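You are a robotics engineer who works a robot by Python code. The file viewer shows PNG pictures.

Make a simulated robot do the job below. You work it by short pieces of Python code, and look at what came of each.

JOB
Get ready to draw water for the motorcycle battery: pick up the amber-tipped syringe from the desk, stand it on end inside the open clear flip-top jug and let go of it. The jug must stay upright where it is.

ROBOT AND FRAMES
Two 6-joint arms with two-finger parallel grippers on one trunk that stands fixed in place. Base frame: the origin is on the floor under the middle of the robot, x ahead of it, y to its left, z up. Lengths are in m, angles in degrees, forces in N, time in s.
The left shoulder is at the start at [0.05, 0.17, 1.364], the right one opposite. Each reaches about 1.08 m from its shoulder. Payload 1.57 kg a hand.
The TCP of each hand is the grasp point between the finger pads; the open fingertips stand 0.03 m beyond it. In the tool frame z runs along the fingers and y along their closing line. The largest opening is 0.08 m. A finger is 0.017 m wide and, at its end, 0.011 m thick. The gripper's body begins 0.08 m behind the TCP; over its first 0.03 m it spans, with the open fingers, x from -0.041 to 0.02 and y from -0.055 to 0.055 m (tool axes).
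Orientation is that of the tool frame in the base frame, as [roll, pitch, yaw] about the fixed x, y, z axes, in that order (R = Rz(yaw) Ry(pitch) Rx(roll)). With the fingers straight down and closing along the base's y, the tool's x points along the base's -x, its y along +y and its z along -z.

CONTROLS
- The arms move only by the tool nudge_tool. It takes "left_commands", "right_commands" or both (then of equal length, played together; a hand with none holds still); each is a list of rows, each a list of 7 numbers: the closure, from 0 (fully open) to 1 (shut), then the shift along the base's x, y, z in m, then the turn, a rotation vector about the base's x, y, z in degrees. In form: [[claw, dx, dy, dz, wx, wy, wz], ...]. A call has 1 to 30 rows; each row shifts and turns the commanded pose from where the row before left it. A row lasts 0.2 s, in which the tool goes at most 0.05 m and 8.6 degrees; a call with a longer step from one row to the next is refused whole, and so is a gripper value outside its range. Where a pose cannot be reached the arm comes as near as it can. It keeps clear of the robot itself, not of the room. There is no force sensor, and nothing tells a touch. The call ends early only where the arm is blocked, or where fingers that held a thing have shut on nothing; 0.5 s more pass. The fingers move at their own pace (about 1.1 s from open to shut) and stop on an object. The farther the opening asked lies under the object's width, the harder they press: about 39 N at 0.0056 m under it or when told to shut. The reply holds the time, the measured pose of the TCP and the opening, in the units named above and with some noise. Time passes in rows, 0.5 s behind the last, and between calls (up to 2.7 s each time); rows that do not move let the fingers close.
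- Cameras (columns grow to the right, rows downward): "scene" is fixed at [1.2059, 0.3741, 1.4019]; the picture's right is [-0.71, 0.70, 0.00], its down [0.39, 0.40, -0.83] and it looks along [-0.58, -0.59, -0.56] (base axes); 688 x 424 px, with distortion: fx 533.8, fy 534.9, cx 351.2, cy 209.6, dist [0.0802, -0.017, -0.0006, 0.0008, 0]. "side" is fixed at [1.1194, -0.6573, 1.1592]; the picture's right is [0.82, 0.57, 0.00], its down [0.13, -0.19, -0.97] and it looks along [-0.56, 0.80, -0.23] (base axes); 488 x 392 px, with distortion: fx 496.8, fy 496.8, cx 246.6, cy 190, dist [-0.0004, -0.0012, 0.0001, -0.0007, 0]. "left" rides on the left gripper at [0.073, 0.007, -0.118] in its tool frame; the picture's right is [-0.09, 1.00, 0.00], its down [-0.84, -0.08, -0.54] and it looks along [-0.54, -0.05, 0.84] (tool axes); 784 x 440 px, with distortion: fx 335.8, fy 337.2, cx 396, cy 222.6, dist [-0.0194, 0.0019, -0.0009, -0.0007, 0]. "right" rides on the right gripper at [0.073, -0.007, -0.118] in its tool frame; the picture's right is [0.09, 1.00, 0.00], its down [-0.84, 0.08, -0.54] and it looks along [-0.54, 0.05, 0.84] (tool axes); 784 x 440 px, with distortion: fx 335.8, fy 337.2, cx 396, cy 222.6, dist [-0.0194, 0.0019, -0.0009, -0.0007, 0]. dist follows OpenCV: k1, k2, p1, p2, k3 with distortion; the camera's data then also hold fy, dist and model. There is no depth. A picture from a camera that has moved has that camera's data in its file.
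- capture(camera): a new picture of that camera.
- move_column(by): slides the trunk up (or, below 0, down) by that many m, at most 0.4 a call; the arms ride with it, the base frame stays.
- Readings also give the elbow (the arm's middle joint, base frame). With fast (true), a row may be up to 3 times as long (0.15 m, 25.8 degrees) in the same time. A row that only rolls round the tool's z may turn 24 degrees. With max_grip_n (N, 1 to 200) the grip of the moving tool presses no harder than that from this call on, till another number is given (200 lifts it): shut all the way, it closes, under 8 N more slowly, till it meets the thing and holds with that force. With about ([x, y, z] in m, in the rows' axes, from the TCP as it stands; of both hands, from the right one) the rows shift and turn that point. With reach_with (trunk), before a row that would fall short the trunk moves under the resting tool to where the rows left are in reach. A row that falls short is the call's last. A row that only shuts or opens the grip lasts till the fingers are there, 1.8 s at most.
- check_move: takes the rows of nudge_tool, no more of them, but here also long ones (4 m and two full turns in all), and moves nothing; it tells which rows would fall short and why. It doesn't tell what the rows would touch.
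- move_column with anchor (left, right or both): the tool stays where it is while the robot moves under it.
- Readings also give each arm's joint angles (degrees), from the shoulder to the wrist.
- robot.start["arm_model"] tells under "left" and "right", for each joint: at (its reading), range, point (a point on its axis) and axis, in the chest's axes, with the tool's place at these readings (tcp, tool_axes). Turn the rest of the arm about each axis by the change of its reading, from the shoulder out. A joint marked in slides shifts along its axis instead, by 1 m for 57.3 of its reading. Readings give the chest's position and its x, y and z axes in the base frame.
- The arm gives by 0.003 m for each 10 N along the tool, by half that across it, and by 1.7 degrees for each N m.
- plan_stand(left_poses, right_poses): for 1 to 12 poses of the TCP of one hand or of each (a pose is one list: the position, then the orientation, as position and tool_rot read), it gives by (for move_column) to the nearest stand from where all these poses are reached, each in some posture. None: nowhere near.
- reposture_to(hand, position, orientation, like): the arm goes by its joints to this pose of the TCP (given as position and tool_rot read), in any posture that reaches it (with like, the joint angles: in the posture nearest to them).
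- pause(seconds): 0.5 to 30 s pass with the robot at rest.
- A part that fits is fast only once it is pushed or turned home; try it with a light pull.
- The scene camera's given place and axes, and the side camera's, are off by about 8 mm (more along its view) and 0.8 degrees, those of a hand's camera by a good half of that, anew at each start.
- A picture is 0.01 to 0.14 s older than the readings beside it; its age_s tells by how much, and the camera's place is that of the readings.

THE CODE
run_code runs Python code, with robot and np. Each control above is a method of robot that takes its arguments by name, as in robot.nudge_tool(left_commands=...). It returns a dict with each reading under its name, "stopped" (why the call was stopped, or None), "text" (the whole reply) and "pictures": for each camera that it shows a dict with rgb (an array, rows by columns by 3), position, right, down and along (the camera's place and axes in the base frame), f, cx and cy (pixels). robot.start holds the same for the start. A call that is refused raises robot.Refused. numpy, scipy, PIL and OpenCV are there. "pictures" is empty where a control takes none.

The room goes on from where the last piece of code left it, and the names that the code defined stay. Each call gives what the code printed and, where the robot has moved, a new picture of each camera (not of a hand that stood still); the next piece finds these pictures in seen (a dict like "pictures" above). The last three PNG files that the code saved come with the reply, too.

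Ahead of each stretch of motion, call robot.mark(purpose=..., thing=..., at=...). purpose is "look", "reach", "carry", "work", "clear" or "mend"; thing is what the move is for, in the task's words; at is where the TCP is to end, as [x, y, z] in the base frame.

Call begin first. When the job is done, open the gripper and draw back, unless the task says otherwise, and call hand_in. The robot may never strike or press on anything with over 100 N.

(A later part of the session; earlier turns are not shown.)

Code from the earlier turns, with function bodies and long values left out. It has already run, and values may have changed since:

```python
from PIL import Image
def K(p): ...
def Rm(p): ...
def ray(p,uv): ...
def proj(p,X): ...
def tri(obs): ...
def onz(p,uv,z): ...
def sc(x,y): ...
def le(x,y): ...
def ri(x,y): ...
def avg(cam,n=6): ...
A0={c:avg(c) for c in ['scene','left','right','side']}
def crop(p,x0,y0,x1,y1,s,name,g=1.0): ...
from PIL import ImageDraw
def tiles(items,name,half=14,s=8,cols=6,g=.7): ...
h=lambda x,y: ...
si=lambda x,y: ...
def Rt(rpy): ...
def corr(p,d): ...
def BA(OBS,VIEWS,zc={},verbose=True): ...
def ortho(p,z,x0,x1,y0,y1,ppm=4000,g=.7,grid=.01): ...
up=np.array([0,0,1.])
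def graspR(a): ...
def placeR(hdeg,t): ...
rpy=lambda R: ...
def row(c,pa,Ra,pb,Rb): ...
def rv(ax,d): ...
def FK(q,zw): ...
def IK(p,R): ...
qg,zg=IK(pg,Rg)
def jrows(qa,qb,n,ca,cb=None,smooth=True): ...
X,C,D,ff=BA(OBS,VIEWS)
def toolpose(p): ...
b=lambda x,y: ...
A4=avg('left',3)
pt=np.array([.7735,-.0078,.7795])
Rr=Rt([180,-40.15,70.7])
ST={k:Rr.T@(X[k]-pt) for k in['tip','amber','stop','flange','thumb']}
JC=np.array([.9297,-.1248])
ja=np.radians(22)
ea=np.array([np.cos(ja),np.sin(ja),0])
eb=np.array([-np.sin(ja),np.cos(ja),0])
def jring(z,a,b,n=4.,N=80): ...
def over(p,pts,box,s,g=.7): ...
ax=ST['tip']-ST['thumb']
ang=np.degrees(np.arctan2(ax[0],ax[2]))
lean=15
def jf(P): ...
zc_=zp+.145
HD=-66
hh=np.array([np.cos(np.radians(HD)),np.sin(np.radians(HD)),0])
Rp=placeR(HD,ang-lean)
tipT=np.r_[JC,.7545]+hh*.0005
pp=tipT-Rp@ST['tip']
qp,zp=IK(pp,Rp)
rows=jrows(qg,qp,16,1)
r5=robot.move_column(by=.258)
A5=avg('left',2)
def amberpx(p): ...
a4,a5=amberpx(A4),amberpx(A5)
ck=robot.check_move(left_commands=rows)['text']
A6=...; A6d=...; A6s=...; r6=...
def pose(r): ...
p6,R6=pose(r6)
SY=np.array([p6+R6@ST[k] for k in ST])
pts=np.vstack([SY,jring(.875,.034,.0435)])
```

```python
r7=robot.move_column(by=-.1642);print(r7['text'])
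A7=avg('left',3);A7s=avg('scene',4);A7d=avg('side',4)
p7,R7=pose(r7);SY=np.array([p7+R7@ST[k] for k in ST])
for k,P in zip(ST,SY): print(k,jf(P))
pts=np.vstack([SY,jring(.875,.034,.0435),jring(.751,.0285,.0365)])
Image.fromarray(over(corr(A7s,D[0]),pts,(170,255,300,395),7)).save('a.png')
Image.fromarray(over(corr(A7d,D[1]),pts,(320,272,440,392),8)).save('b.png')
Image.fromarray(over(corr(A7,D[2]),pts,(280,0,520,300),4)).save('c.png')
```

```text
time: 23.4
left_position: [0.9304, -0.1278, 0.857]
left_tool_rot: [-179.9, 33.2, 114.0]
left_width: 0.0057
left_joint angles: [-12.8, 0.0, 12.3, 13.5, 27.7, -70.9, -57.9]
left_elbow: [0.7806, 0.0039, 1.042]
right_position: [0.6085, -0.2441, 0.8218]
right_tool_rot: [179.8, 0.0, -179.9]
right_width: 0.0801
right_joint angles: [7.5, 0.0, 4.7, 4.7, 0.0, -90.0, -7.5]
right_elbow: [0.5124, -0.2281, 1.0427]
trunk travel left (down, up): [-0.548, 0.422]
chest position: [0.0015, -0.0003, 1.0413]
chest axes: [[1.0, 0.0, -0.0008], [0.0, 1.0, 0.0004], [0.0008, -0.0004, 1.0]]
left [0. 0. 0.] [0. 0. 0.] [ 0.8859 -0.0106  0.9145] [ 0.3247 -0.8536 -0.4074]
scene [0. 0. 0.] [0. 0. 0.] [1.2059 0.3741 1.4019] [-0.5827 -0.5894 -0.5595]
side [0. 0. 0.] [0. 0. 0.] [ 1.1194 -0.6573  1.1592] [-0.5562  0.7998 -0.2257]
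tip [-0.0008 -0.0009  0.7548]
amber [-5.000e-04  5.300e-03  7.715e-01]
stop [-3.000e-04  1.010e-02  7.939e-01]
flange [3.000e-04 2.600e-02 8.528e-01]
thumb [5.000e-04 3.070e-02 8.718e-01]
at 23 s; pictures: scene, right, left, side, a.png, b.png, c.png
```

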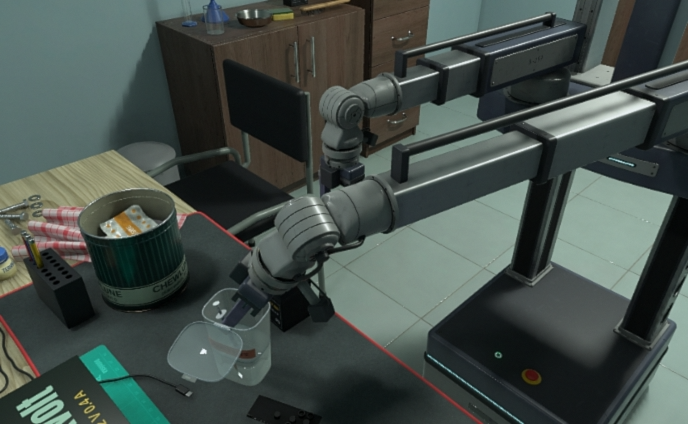

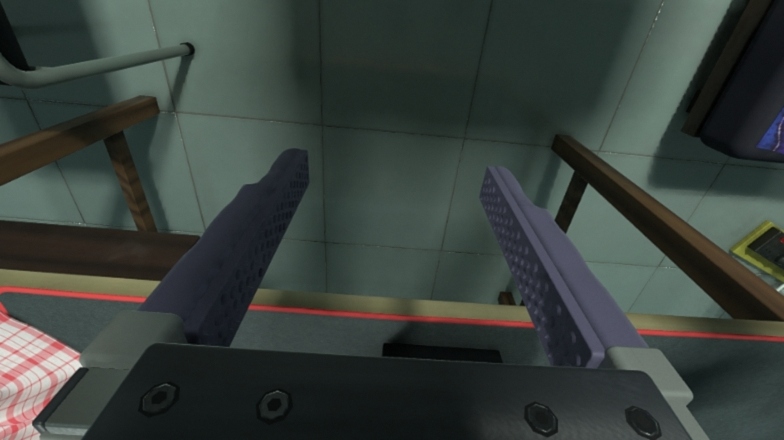

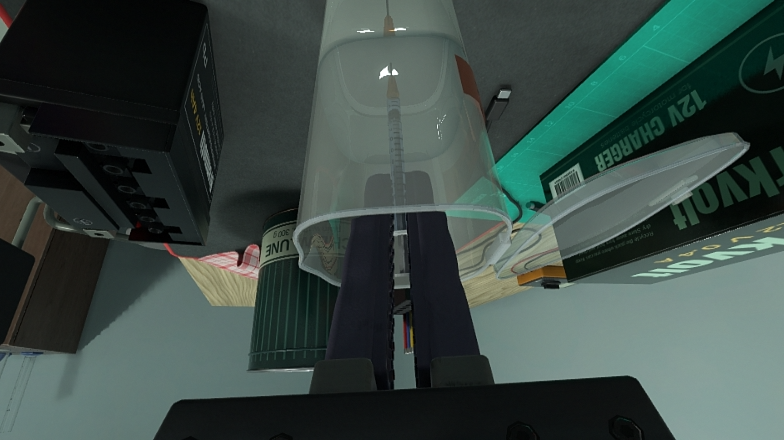

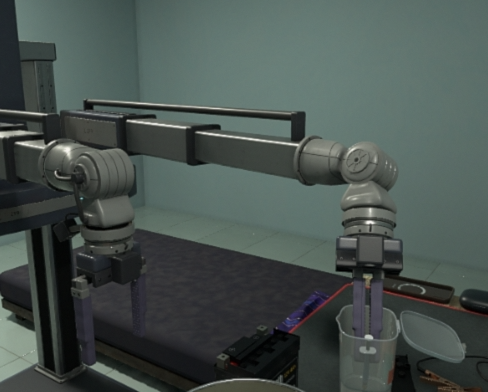

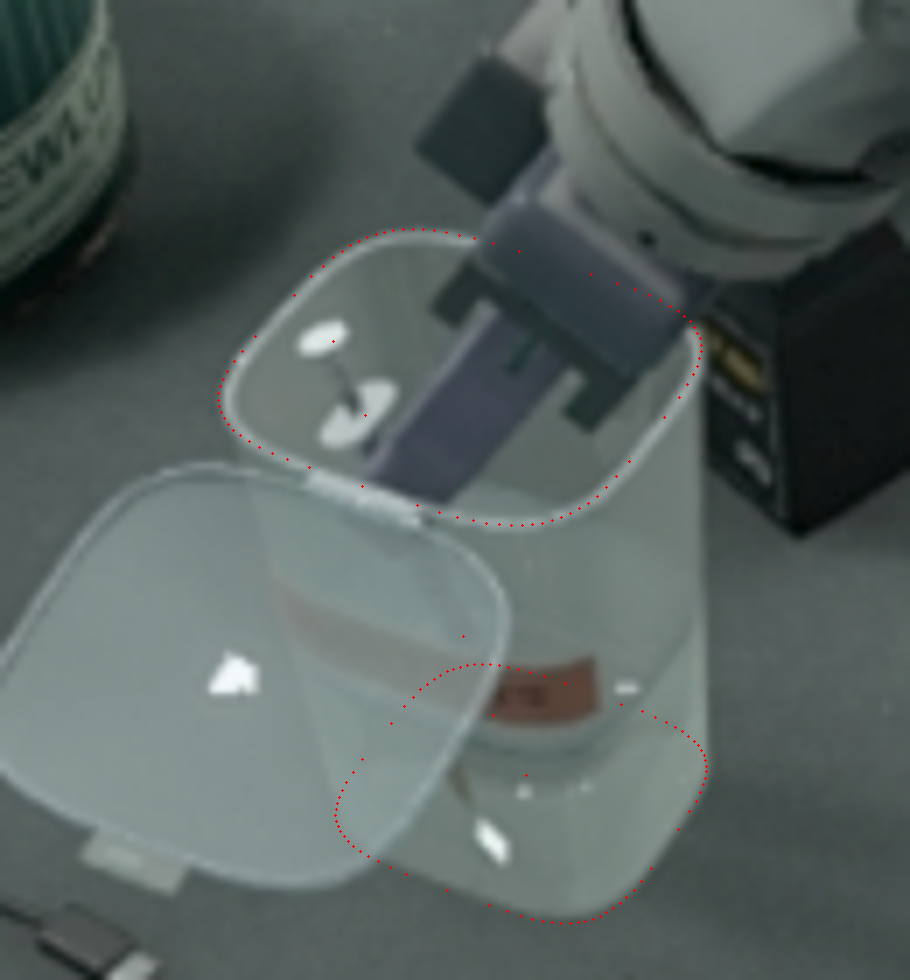

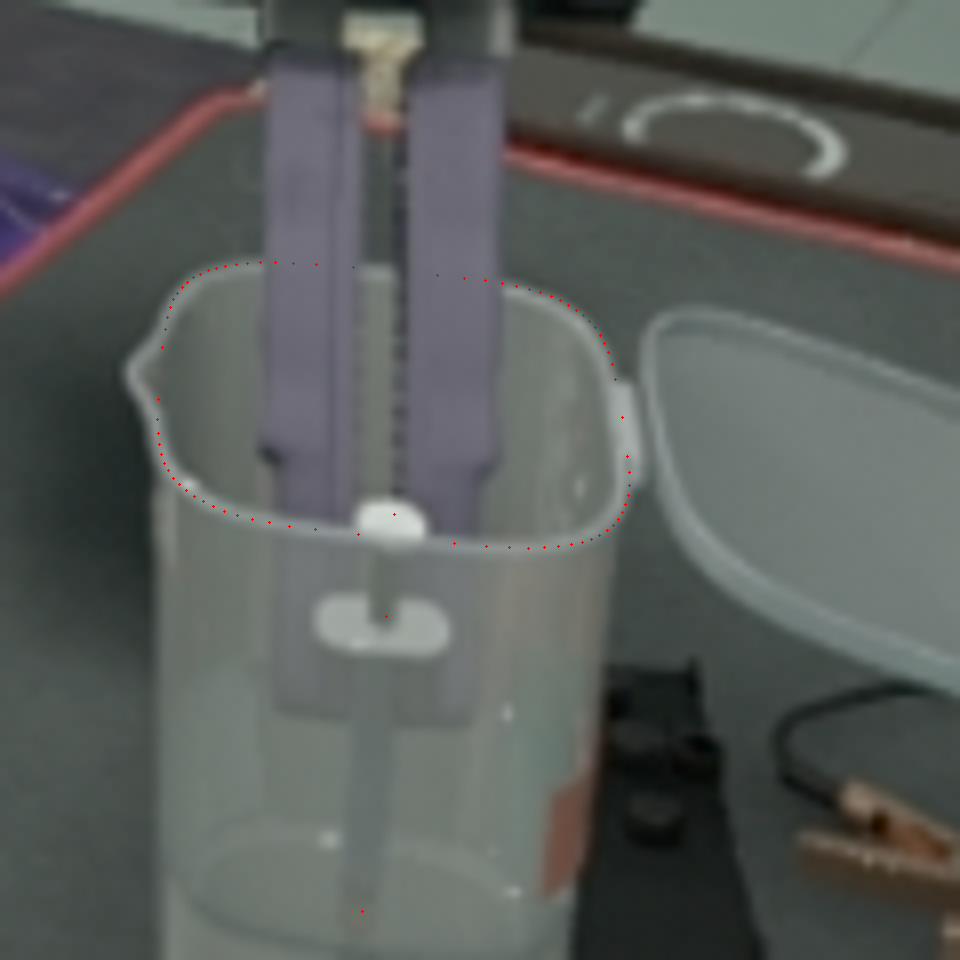

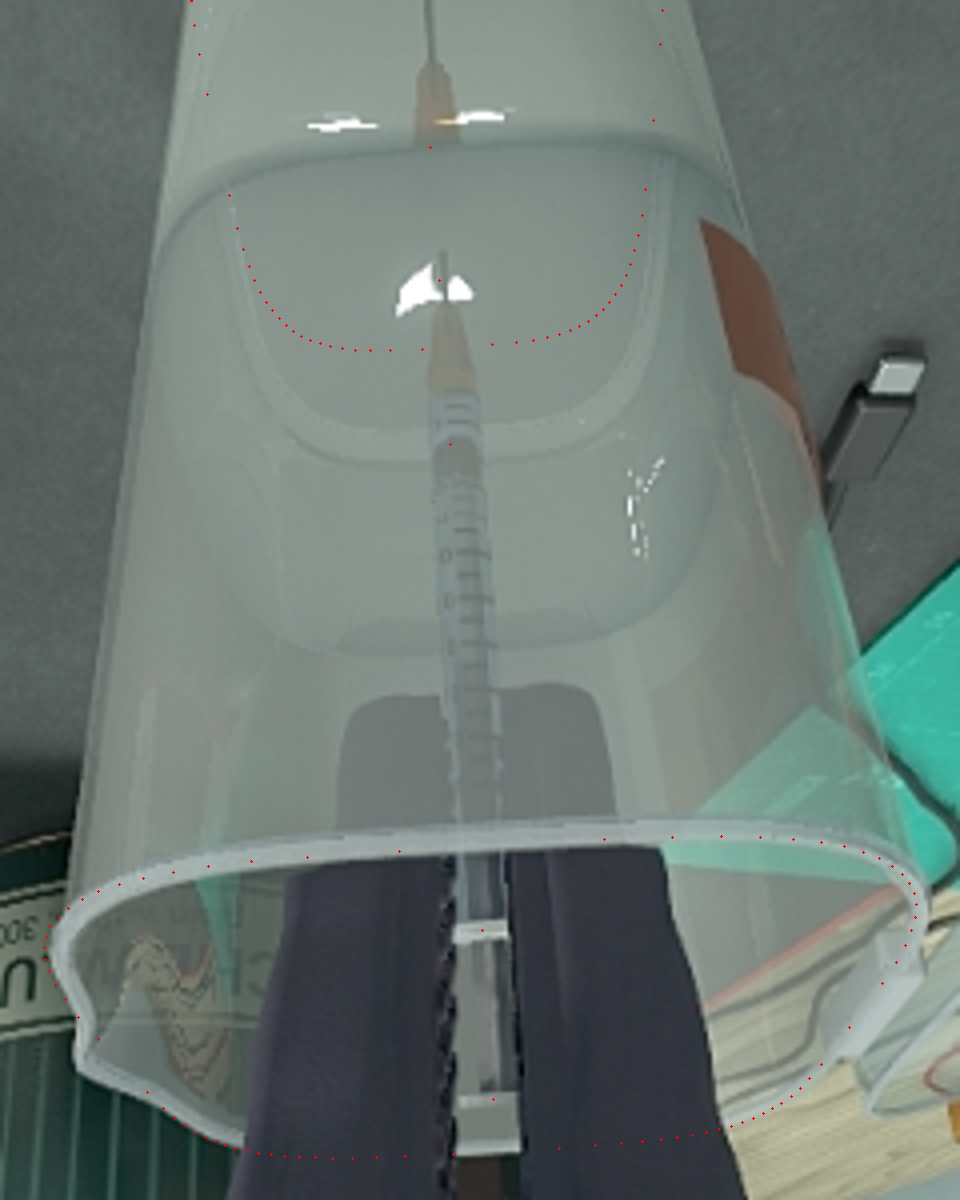

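```python
robot.mark(purpose='clear',thing='amber-tipped syringe',at=(pp-hh*.008+up*.15).round(4).tolist())
r8=robot.nudge_tool(left_commands=[[.76,0,0,0,0,0,0]]);print(r8['text'])
A8=avg('left',3);A8s=avg('scene',4);A8d=avg('side',4)
Image.fromarray(over(corr(A8s,D[0]),pts,(170,255,300,395),7)).save('a.png')
Image.fromarray(over(corr(A8d,D[1]),pts,(320,272,440,392),8)).save('b.png')
Image.fromarray(over(corr(A8,D[2]),pts,(280,0,520,300),4)).save('c.png')
```

```text
time: 24.2
left_position: [0.9291, -0.1288, 0.8567]
left_tool_rot: [-179.9, 33.1, 114.2]
left_width: 0.0194
left_joint angles: [-12.8, 0.0, 12.4, 13.6, 27.6, -70.9, -57.8]
left_elbow: [0.782, 0.0007, 1.0433]
right_position: [0.6085, -0.2442, 0.8217]
right_tool_rot: [179.8, 0.0, -179.9]
right_width: 0.0801
right_joint angles: [7.5, 0.0, 4.7, 4.7, 0.0, -90.0, -7.5]
right_elbow: [0.5124, -0.2281, 1.0427]
left joints allow a turn about the tool's z of: [110.0, -230.0]
trunk travel left (down, up): [-0.548, 0.422]
chest position: [0.0014, -0.0003, 1.0412]
chest axes: [[1.0, 0.0, -0.0008], [0.0, 1.0, 0.0004], [0.0008, -0.0004, 1.0]]
left [0. 0. 0.] [0. 0. 0.] [ 0.8861 -0.0111  0.9145] [ 0.3248 -0.8529 -0.4087]
scene [0. 0. 0.] [0. 0. 0.] [1.2059 0.3741 1.4019] [-0.5827 -0.5894 -0.5595]
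side [0. 0. 0.] [0. 0. 0.] [ 1.1194 -0.6573  1.1592] [-0.5562  0.7998 -0.2257]
at 24 s; pictures: scene, left, side, a.png, b.png, c.png
```

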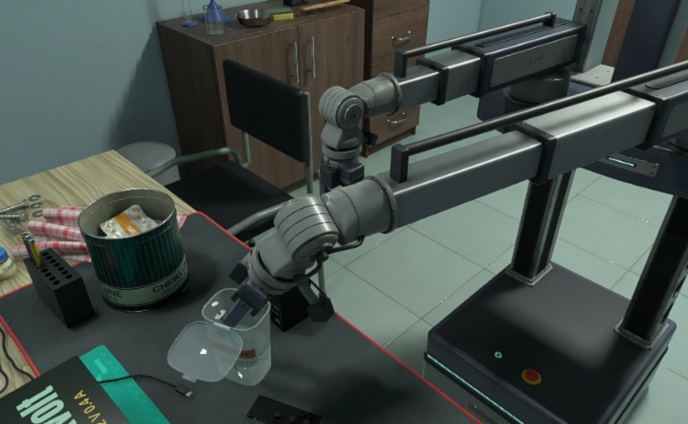

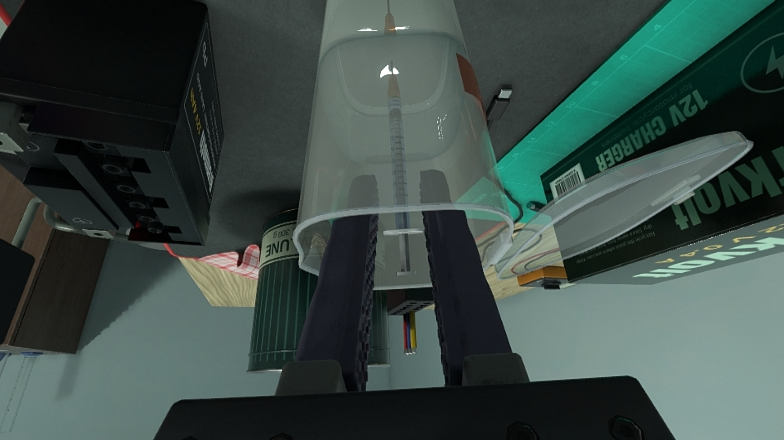

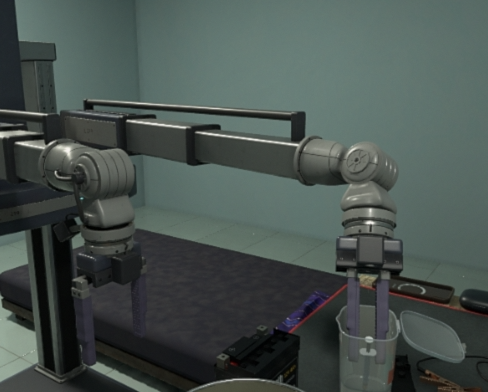

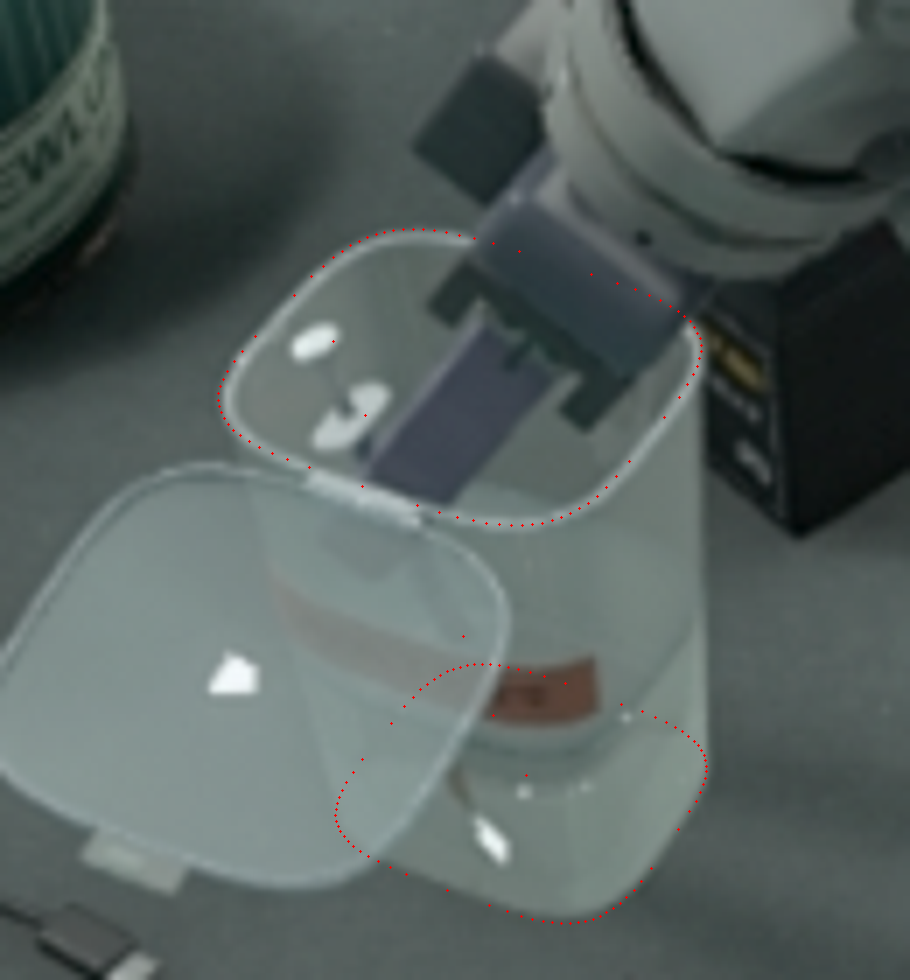

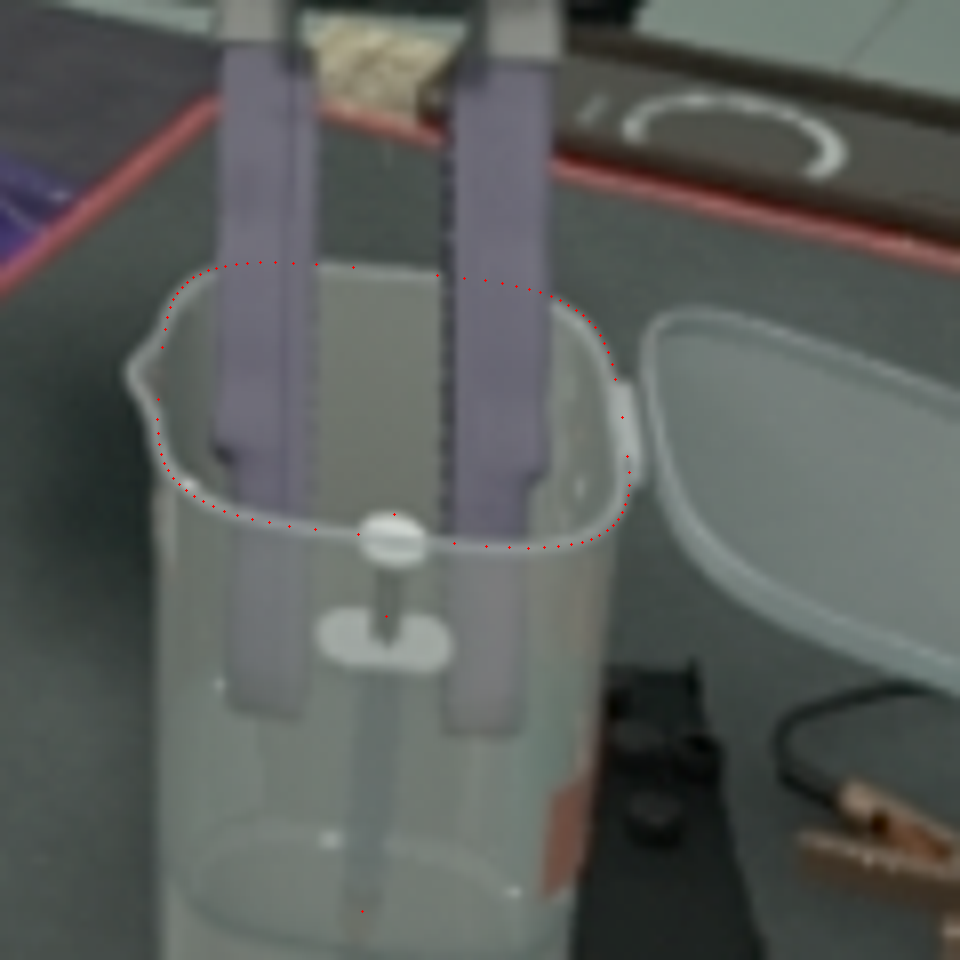

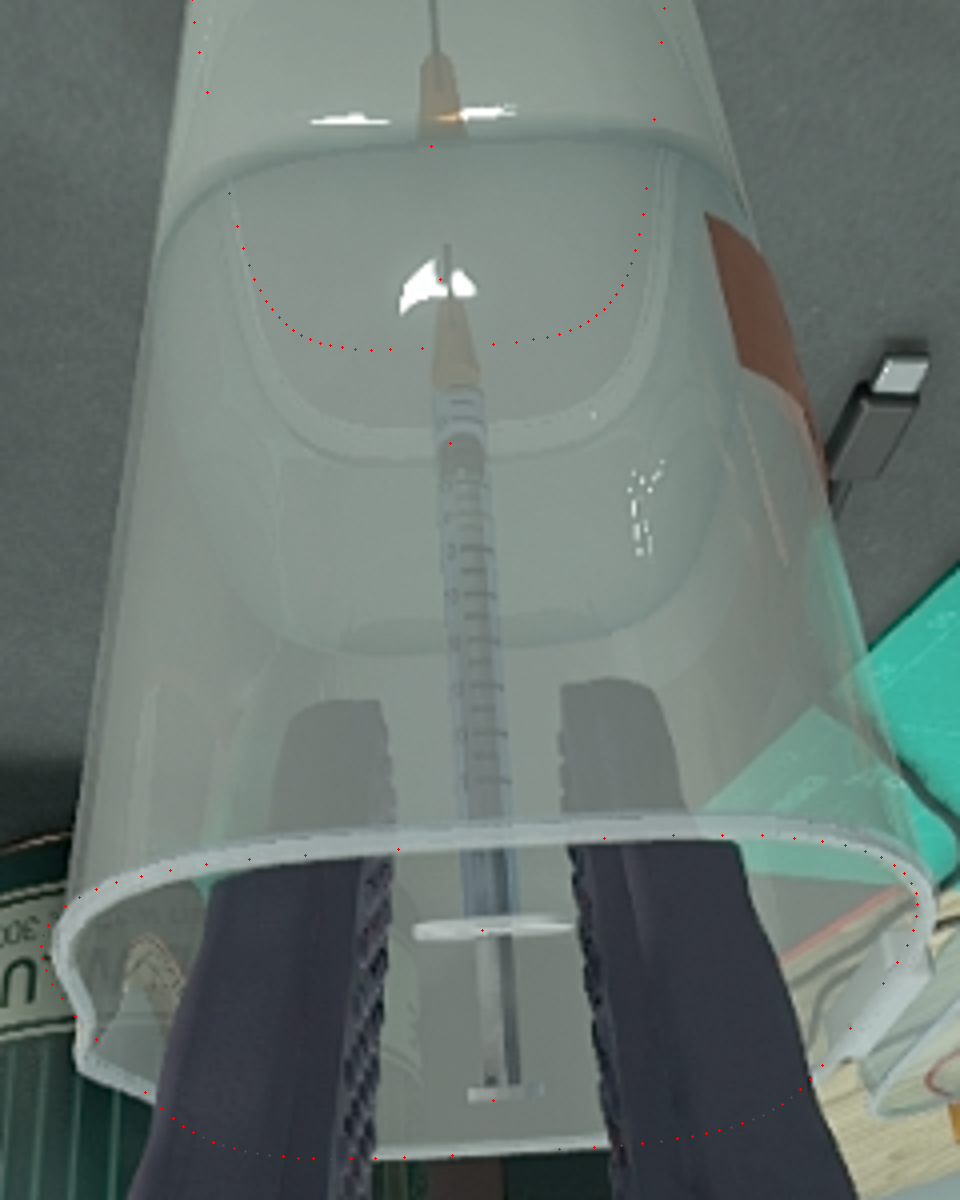

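```python
back=np.array([-.07,.06,0])
robot.mark(purpose='clear',thing='amber-tipped syringe',at=(pp-hh*.006+up*.14+back).round(4).tolist())
d=-hh*.003
r9=robot.nudge_tool(left_commands=[[.76,float(d[0]),float(d[1]),0,0,0,0]]*2);print(r9['stopped'],r9['left_position'])
if not r9['stopped']:
    r10=robot.move_column(by=.14);print(r10['stopped'],r10['left_position'])
    if r10['left_position'][2]>.98:
        w=np.array([.12,.24,.28,.24,.12])
        r11=robot.nudge_tool(left_commands=[[float(c),float(back[0]*k),float(back[1]*k),0,0,0,0] for c,k in zip([.55,.35,.15,0,0],w)]);print(r11['text'])
A9=avg('left',2);A9s=avg('scene',4);A9d=avg('side',4)
Image.fromarray(over(corr(A9s,D[0]),pts,(160,245,320,400),6)).save('a.png')
Image.fromarray(over(corr(A9d,D[1]),pts,(320,272,440,392),8)).save('b.png')
df=np.abs(A9s['rgb'].astype(int)-A0['scene']['rgb']).sum(2);Image.fromarray(np.clip(df*2,0,255).astype(np.uint8)).resize((1376,848)).save('c.png')
```

```text
None [0.9287, -0.1242, 0.8572]
None [0.9293, -0.1233, 0.9953]
time: 28.8
left_position: [0.8589, -0.0629, 0.9978]
left_tool_rot: [-179.8, 33.5, 114.2]
left_width: 0.0797
left_joint angles: [-9.2, 0.0, 10.0, 11.1, 28.9, -72.6, -61.2]
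left_elbow: [0.7104, 0.0639, 1.1832]
right_position: [0.6082, -0.2446, 0.961]
right_tool_rot: [179.8, 0.0, -179.9]
right_width: 0.0801
right_joint angles: [7.5, 0.0, 4.7, 4.7, 0.0, -90.0, -7.5]
right_elbow: [0.5066, -0.2303, 1.1789]
left joints allow a turn about the tool's z of: [110.0, -230.0]
trunk travel left (down, up): [-0.688, 0.282]
chest position: [0.001, -0.001, 1.182]
chest axes: [[1.0, -0.0001, -0.0007], [0.0001, 1.0, 0.0002], [0.0007, -0.0002, 1.0]]
left [0. 0. 0.] [0. 0. 0.] [0.8139 0.0537 1.0549] [ 0.3236 -0.8555 -0.4041]
scene [0. 0. 0.] [0. 0. 0.] [1.2059 0.3741 1.4019] [-0.5827 -0.5894 -0.5595]
side [0. 0. 0.] [0. 0. 0.] [ 1.1194 -0.6573  1.1592] [-0.5562  0.7998 -0.2257]
at 29 s; pictures: scene, right, left, side, a.png, b.png, c.png
```

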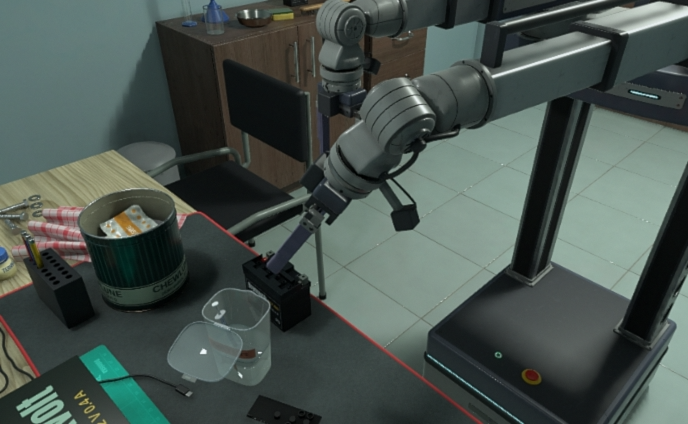

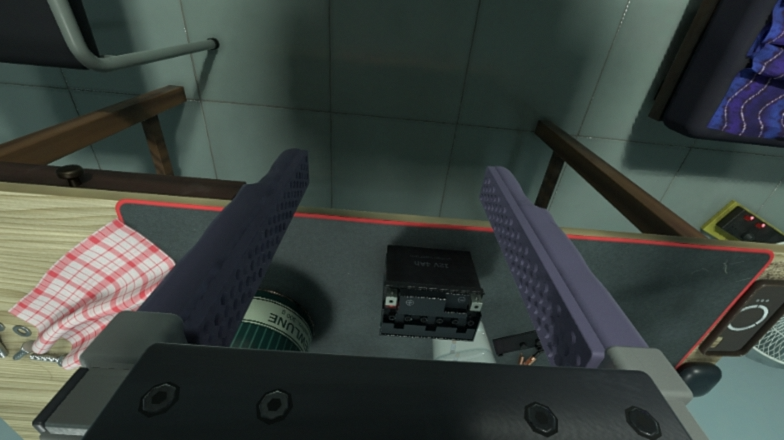

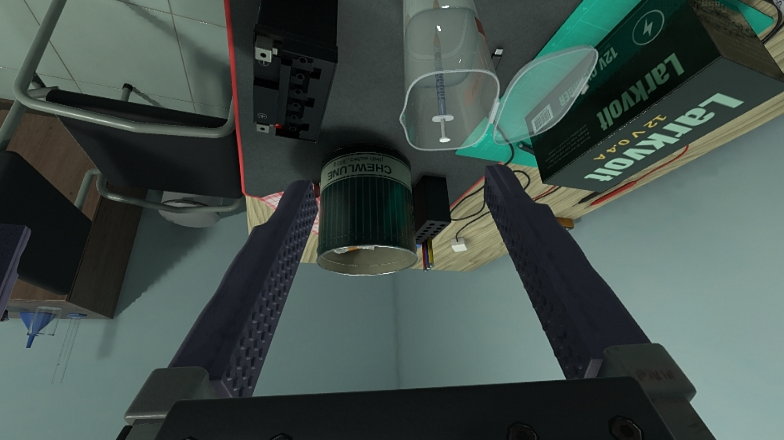

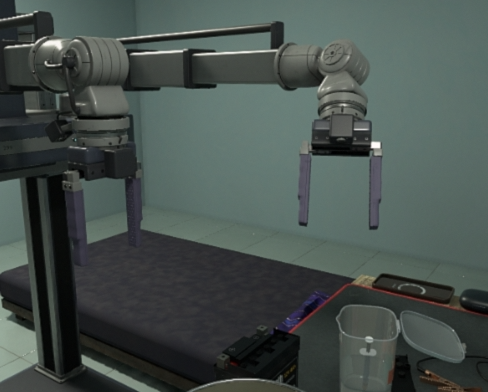

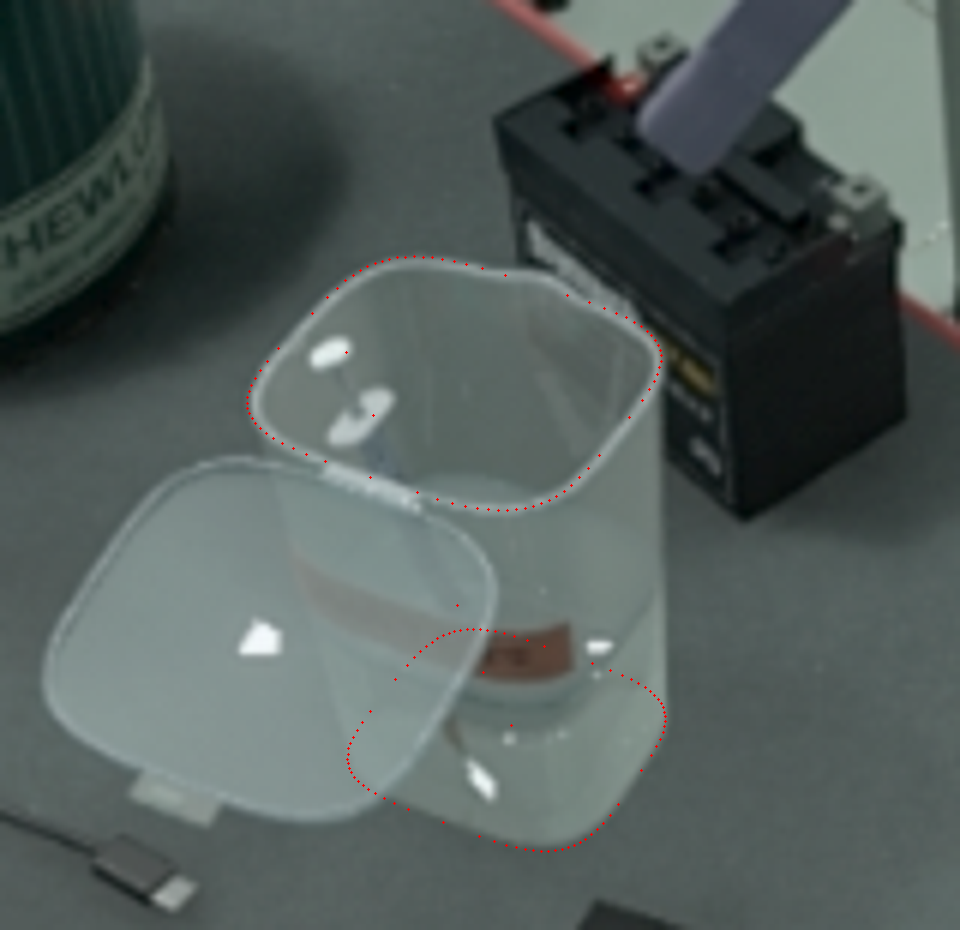

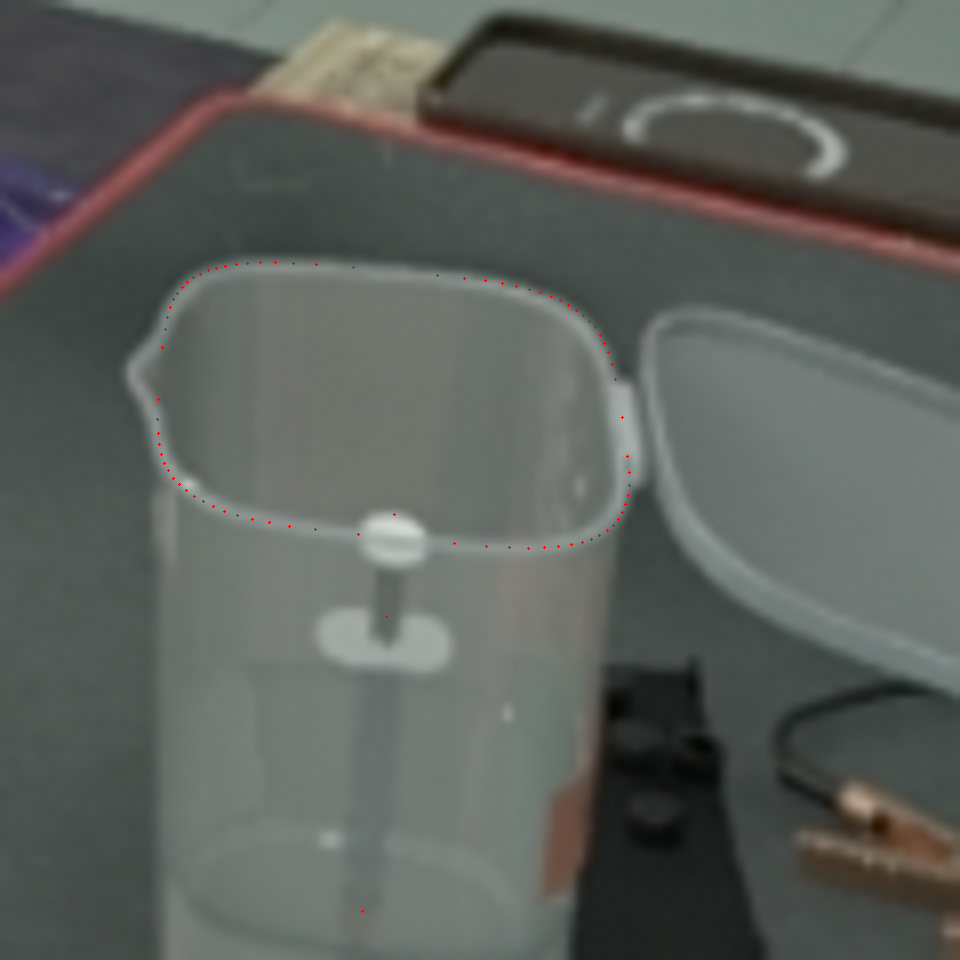

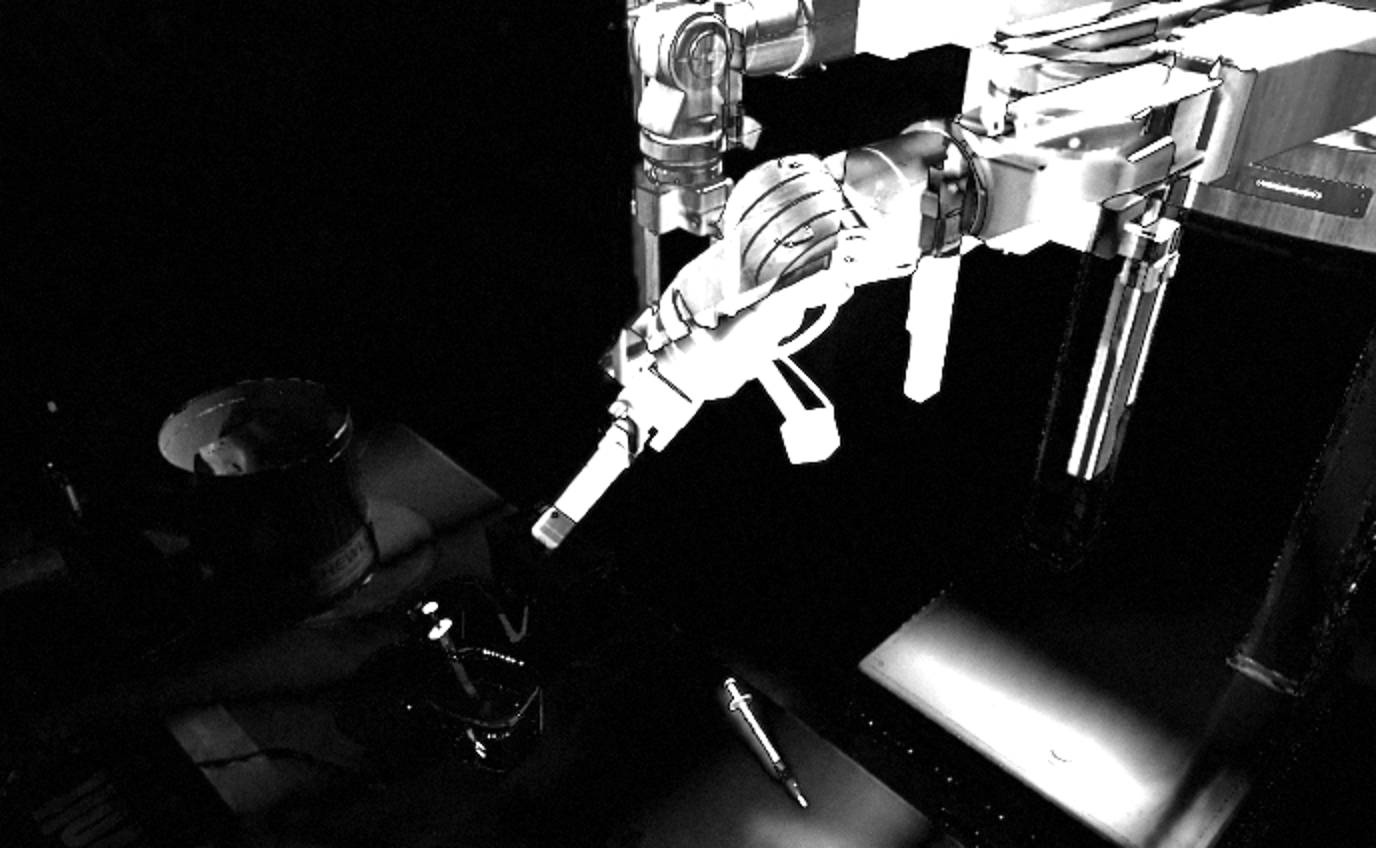

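Request:
hand_in()

```text
Handed in.
```

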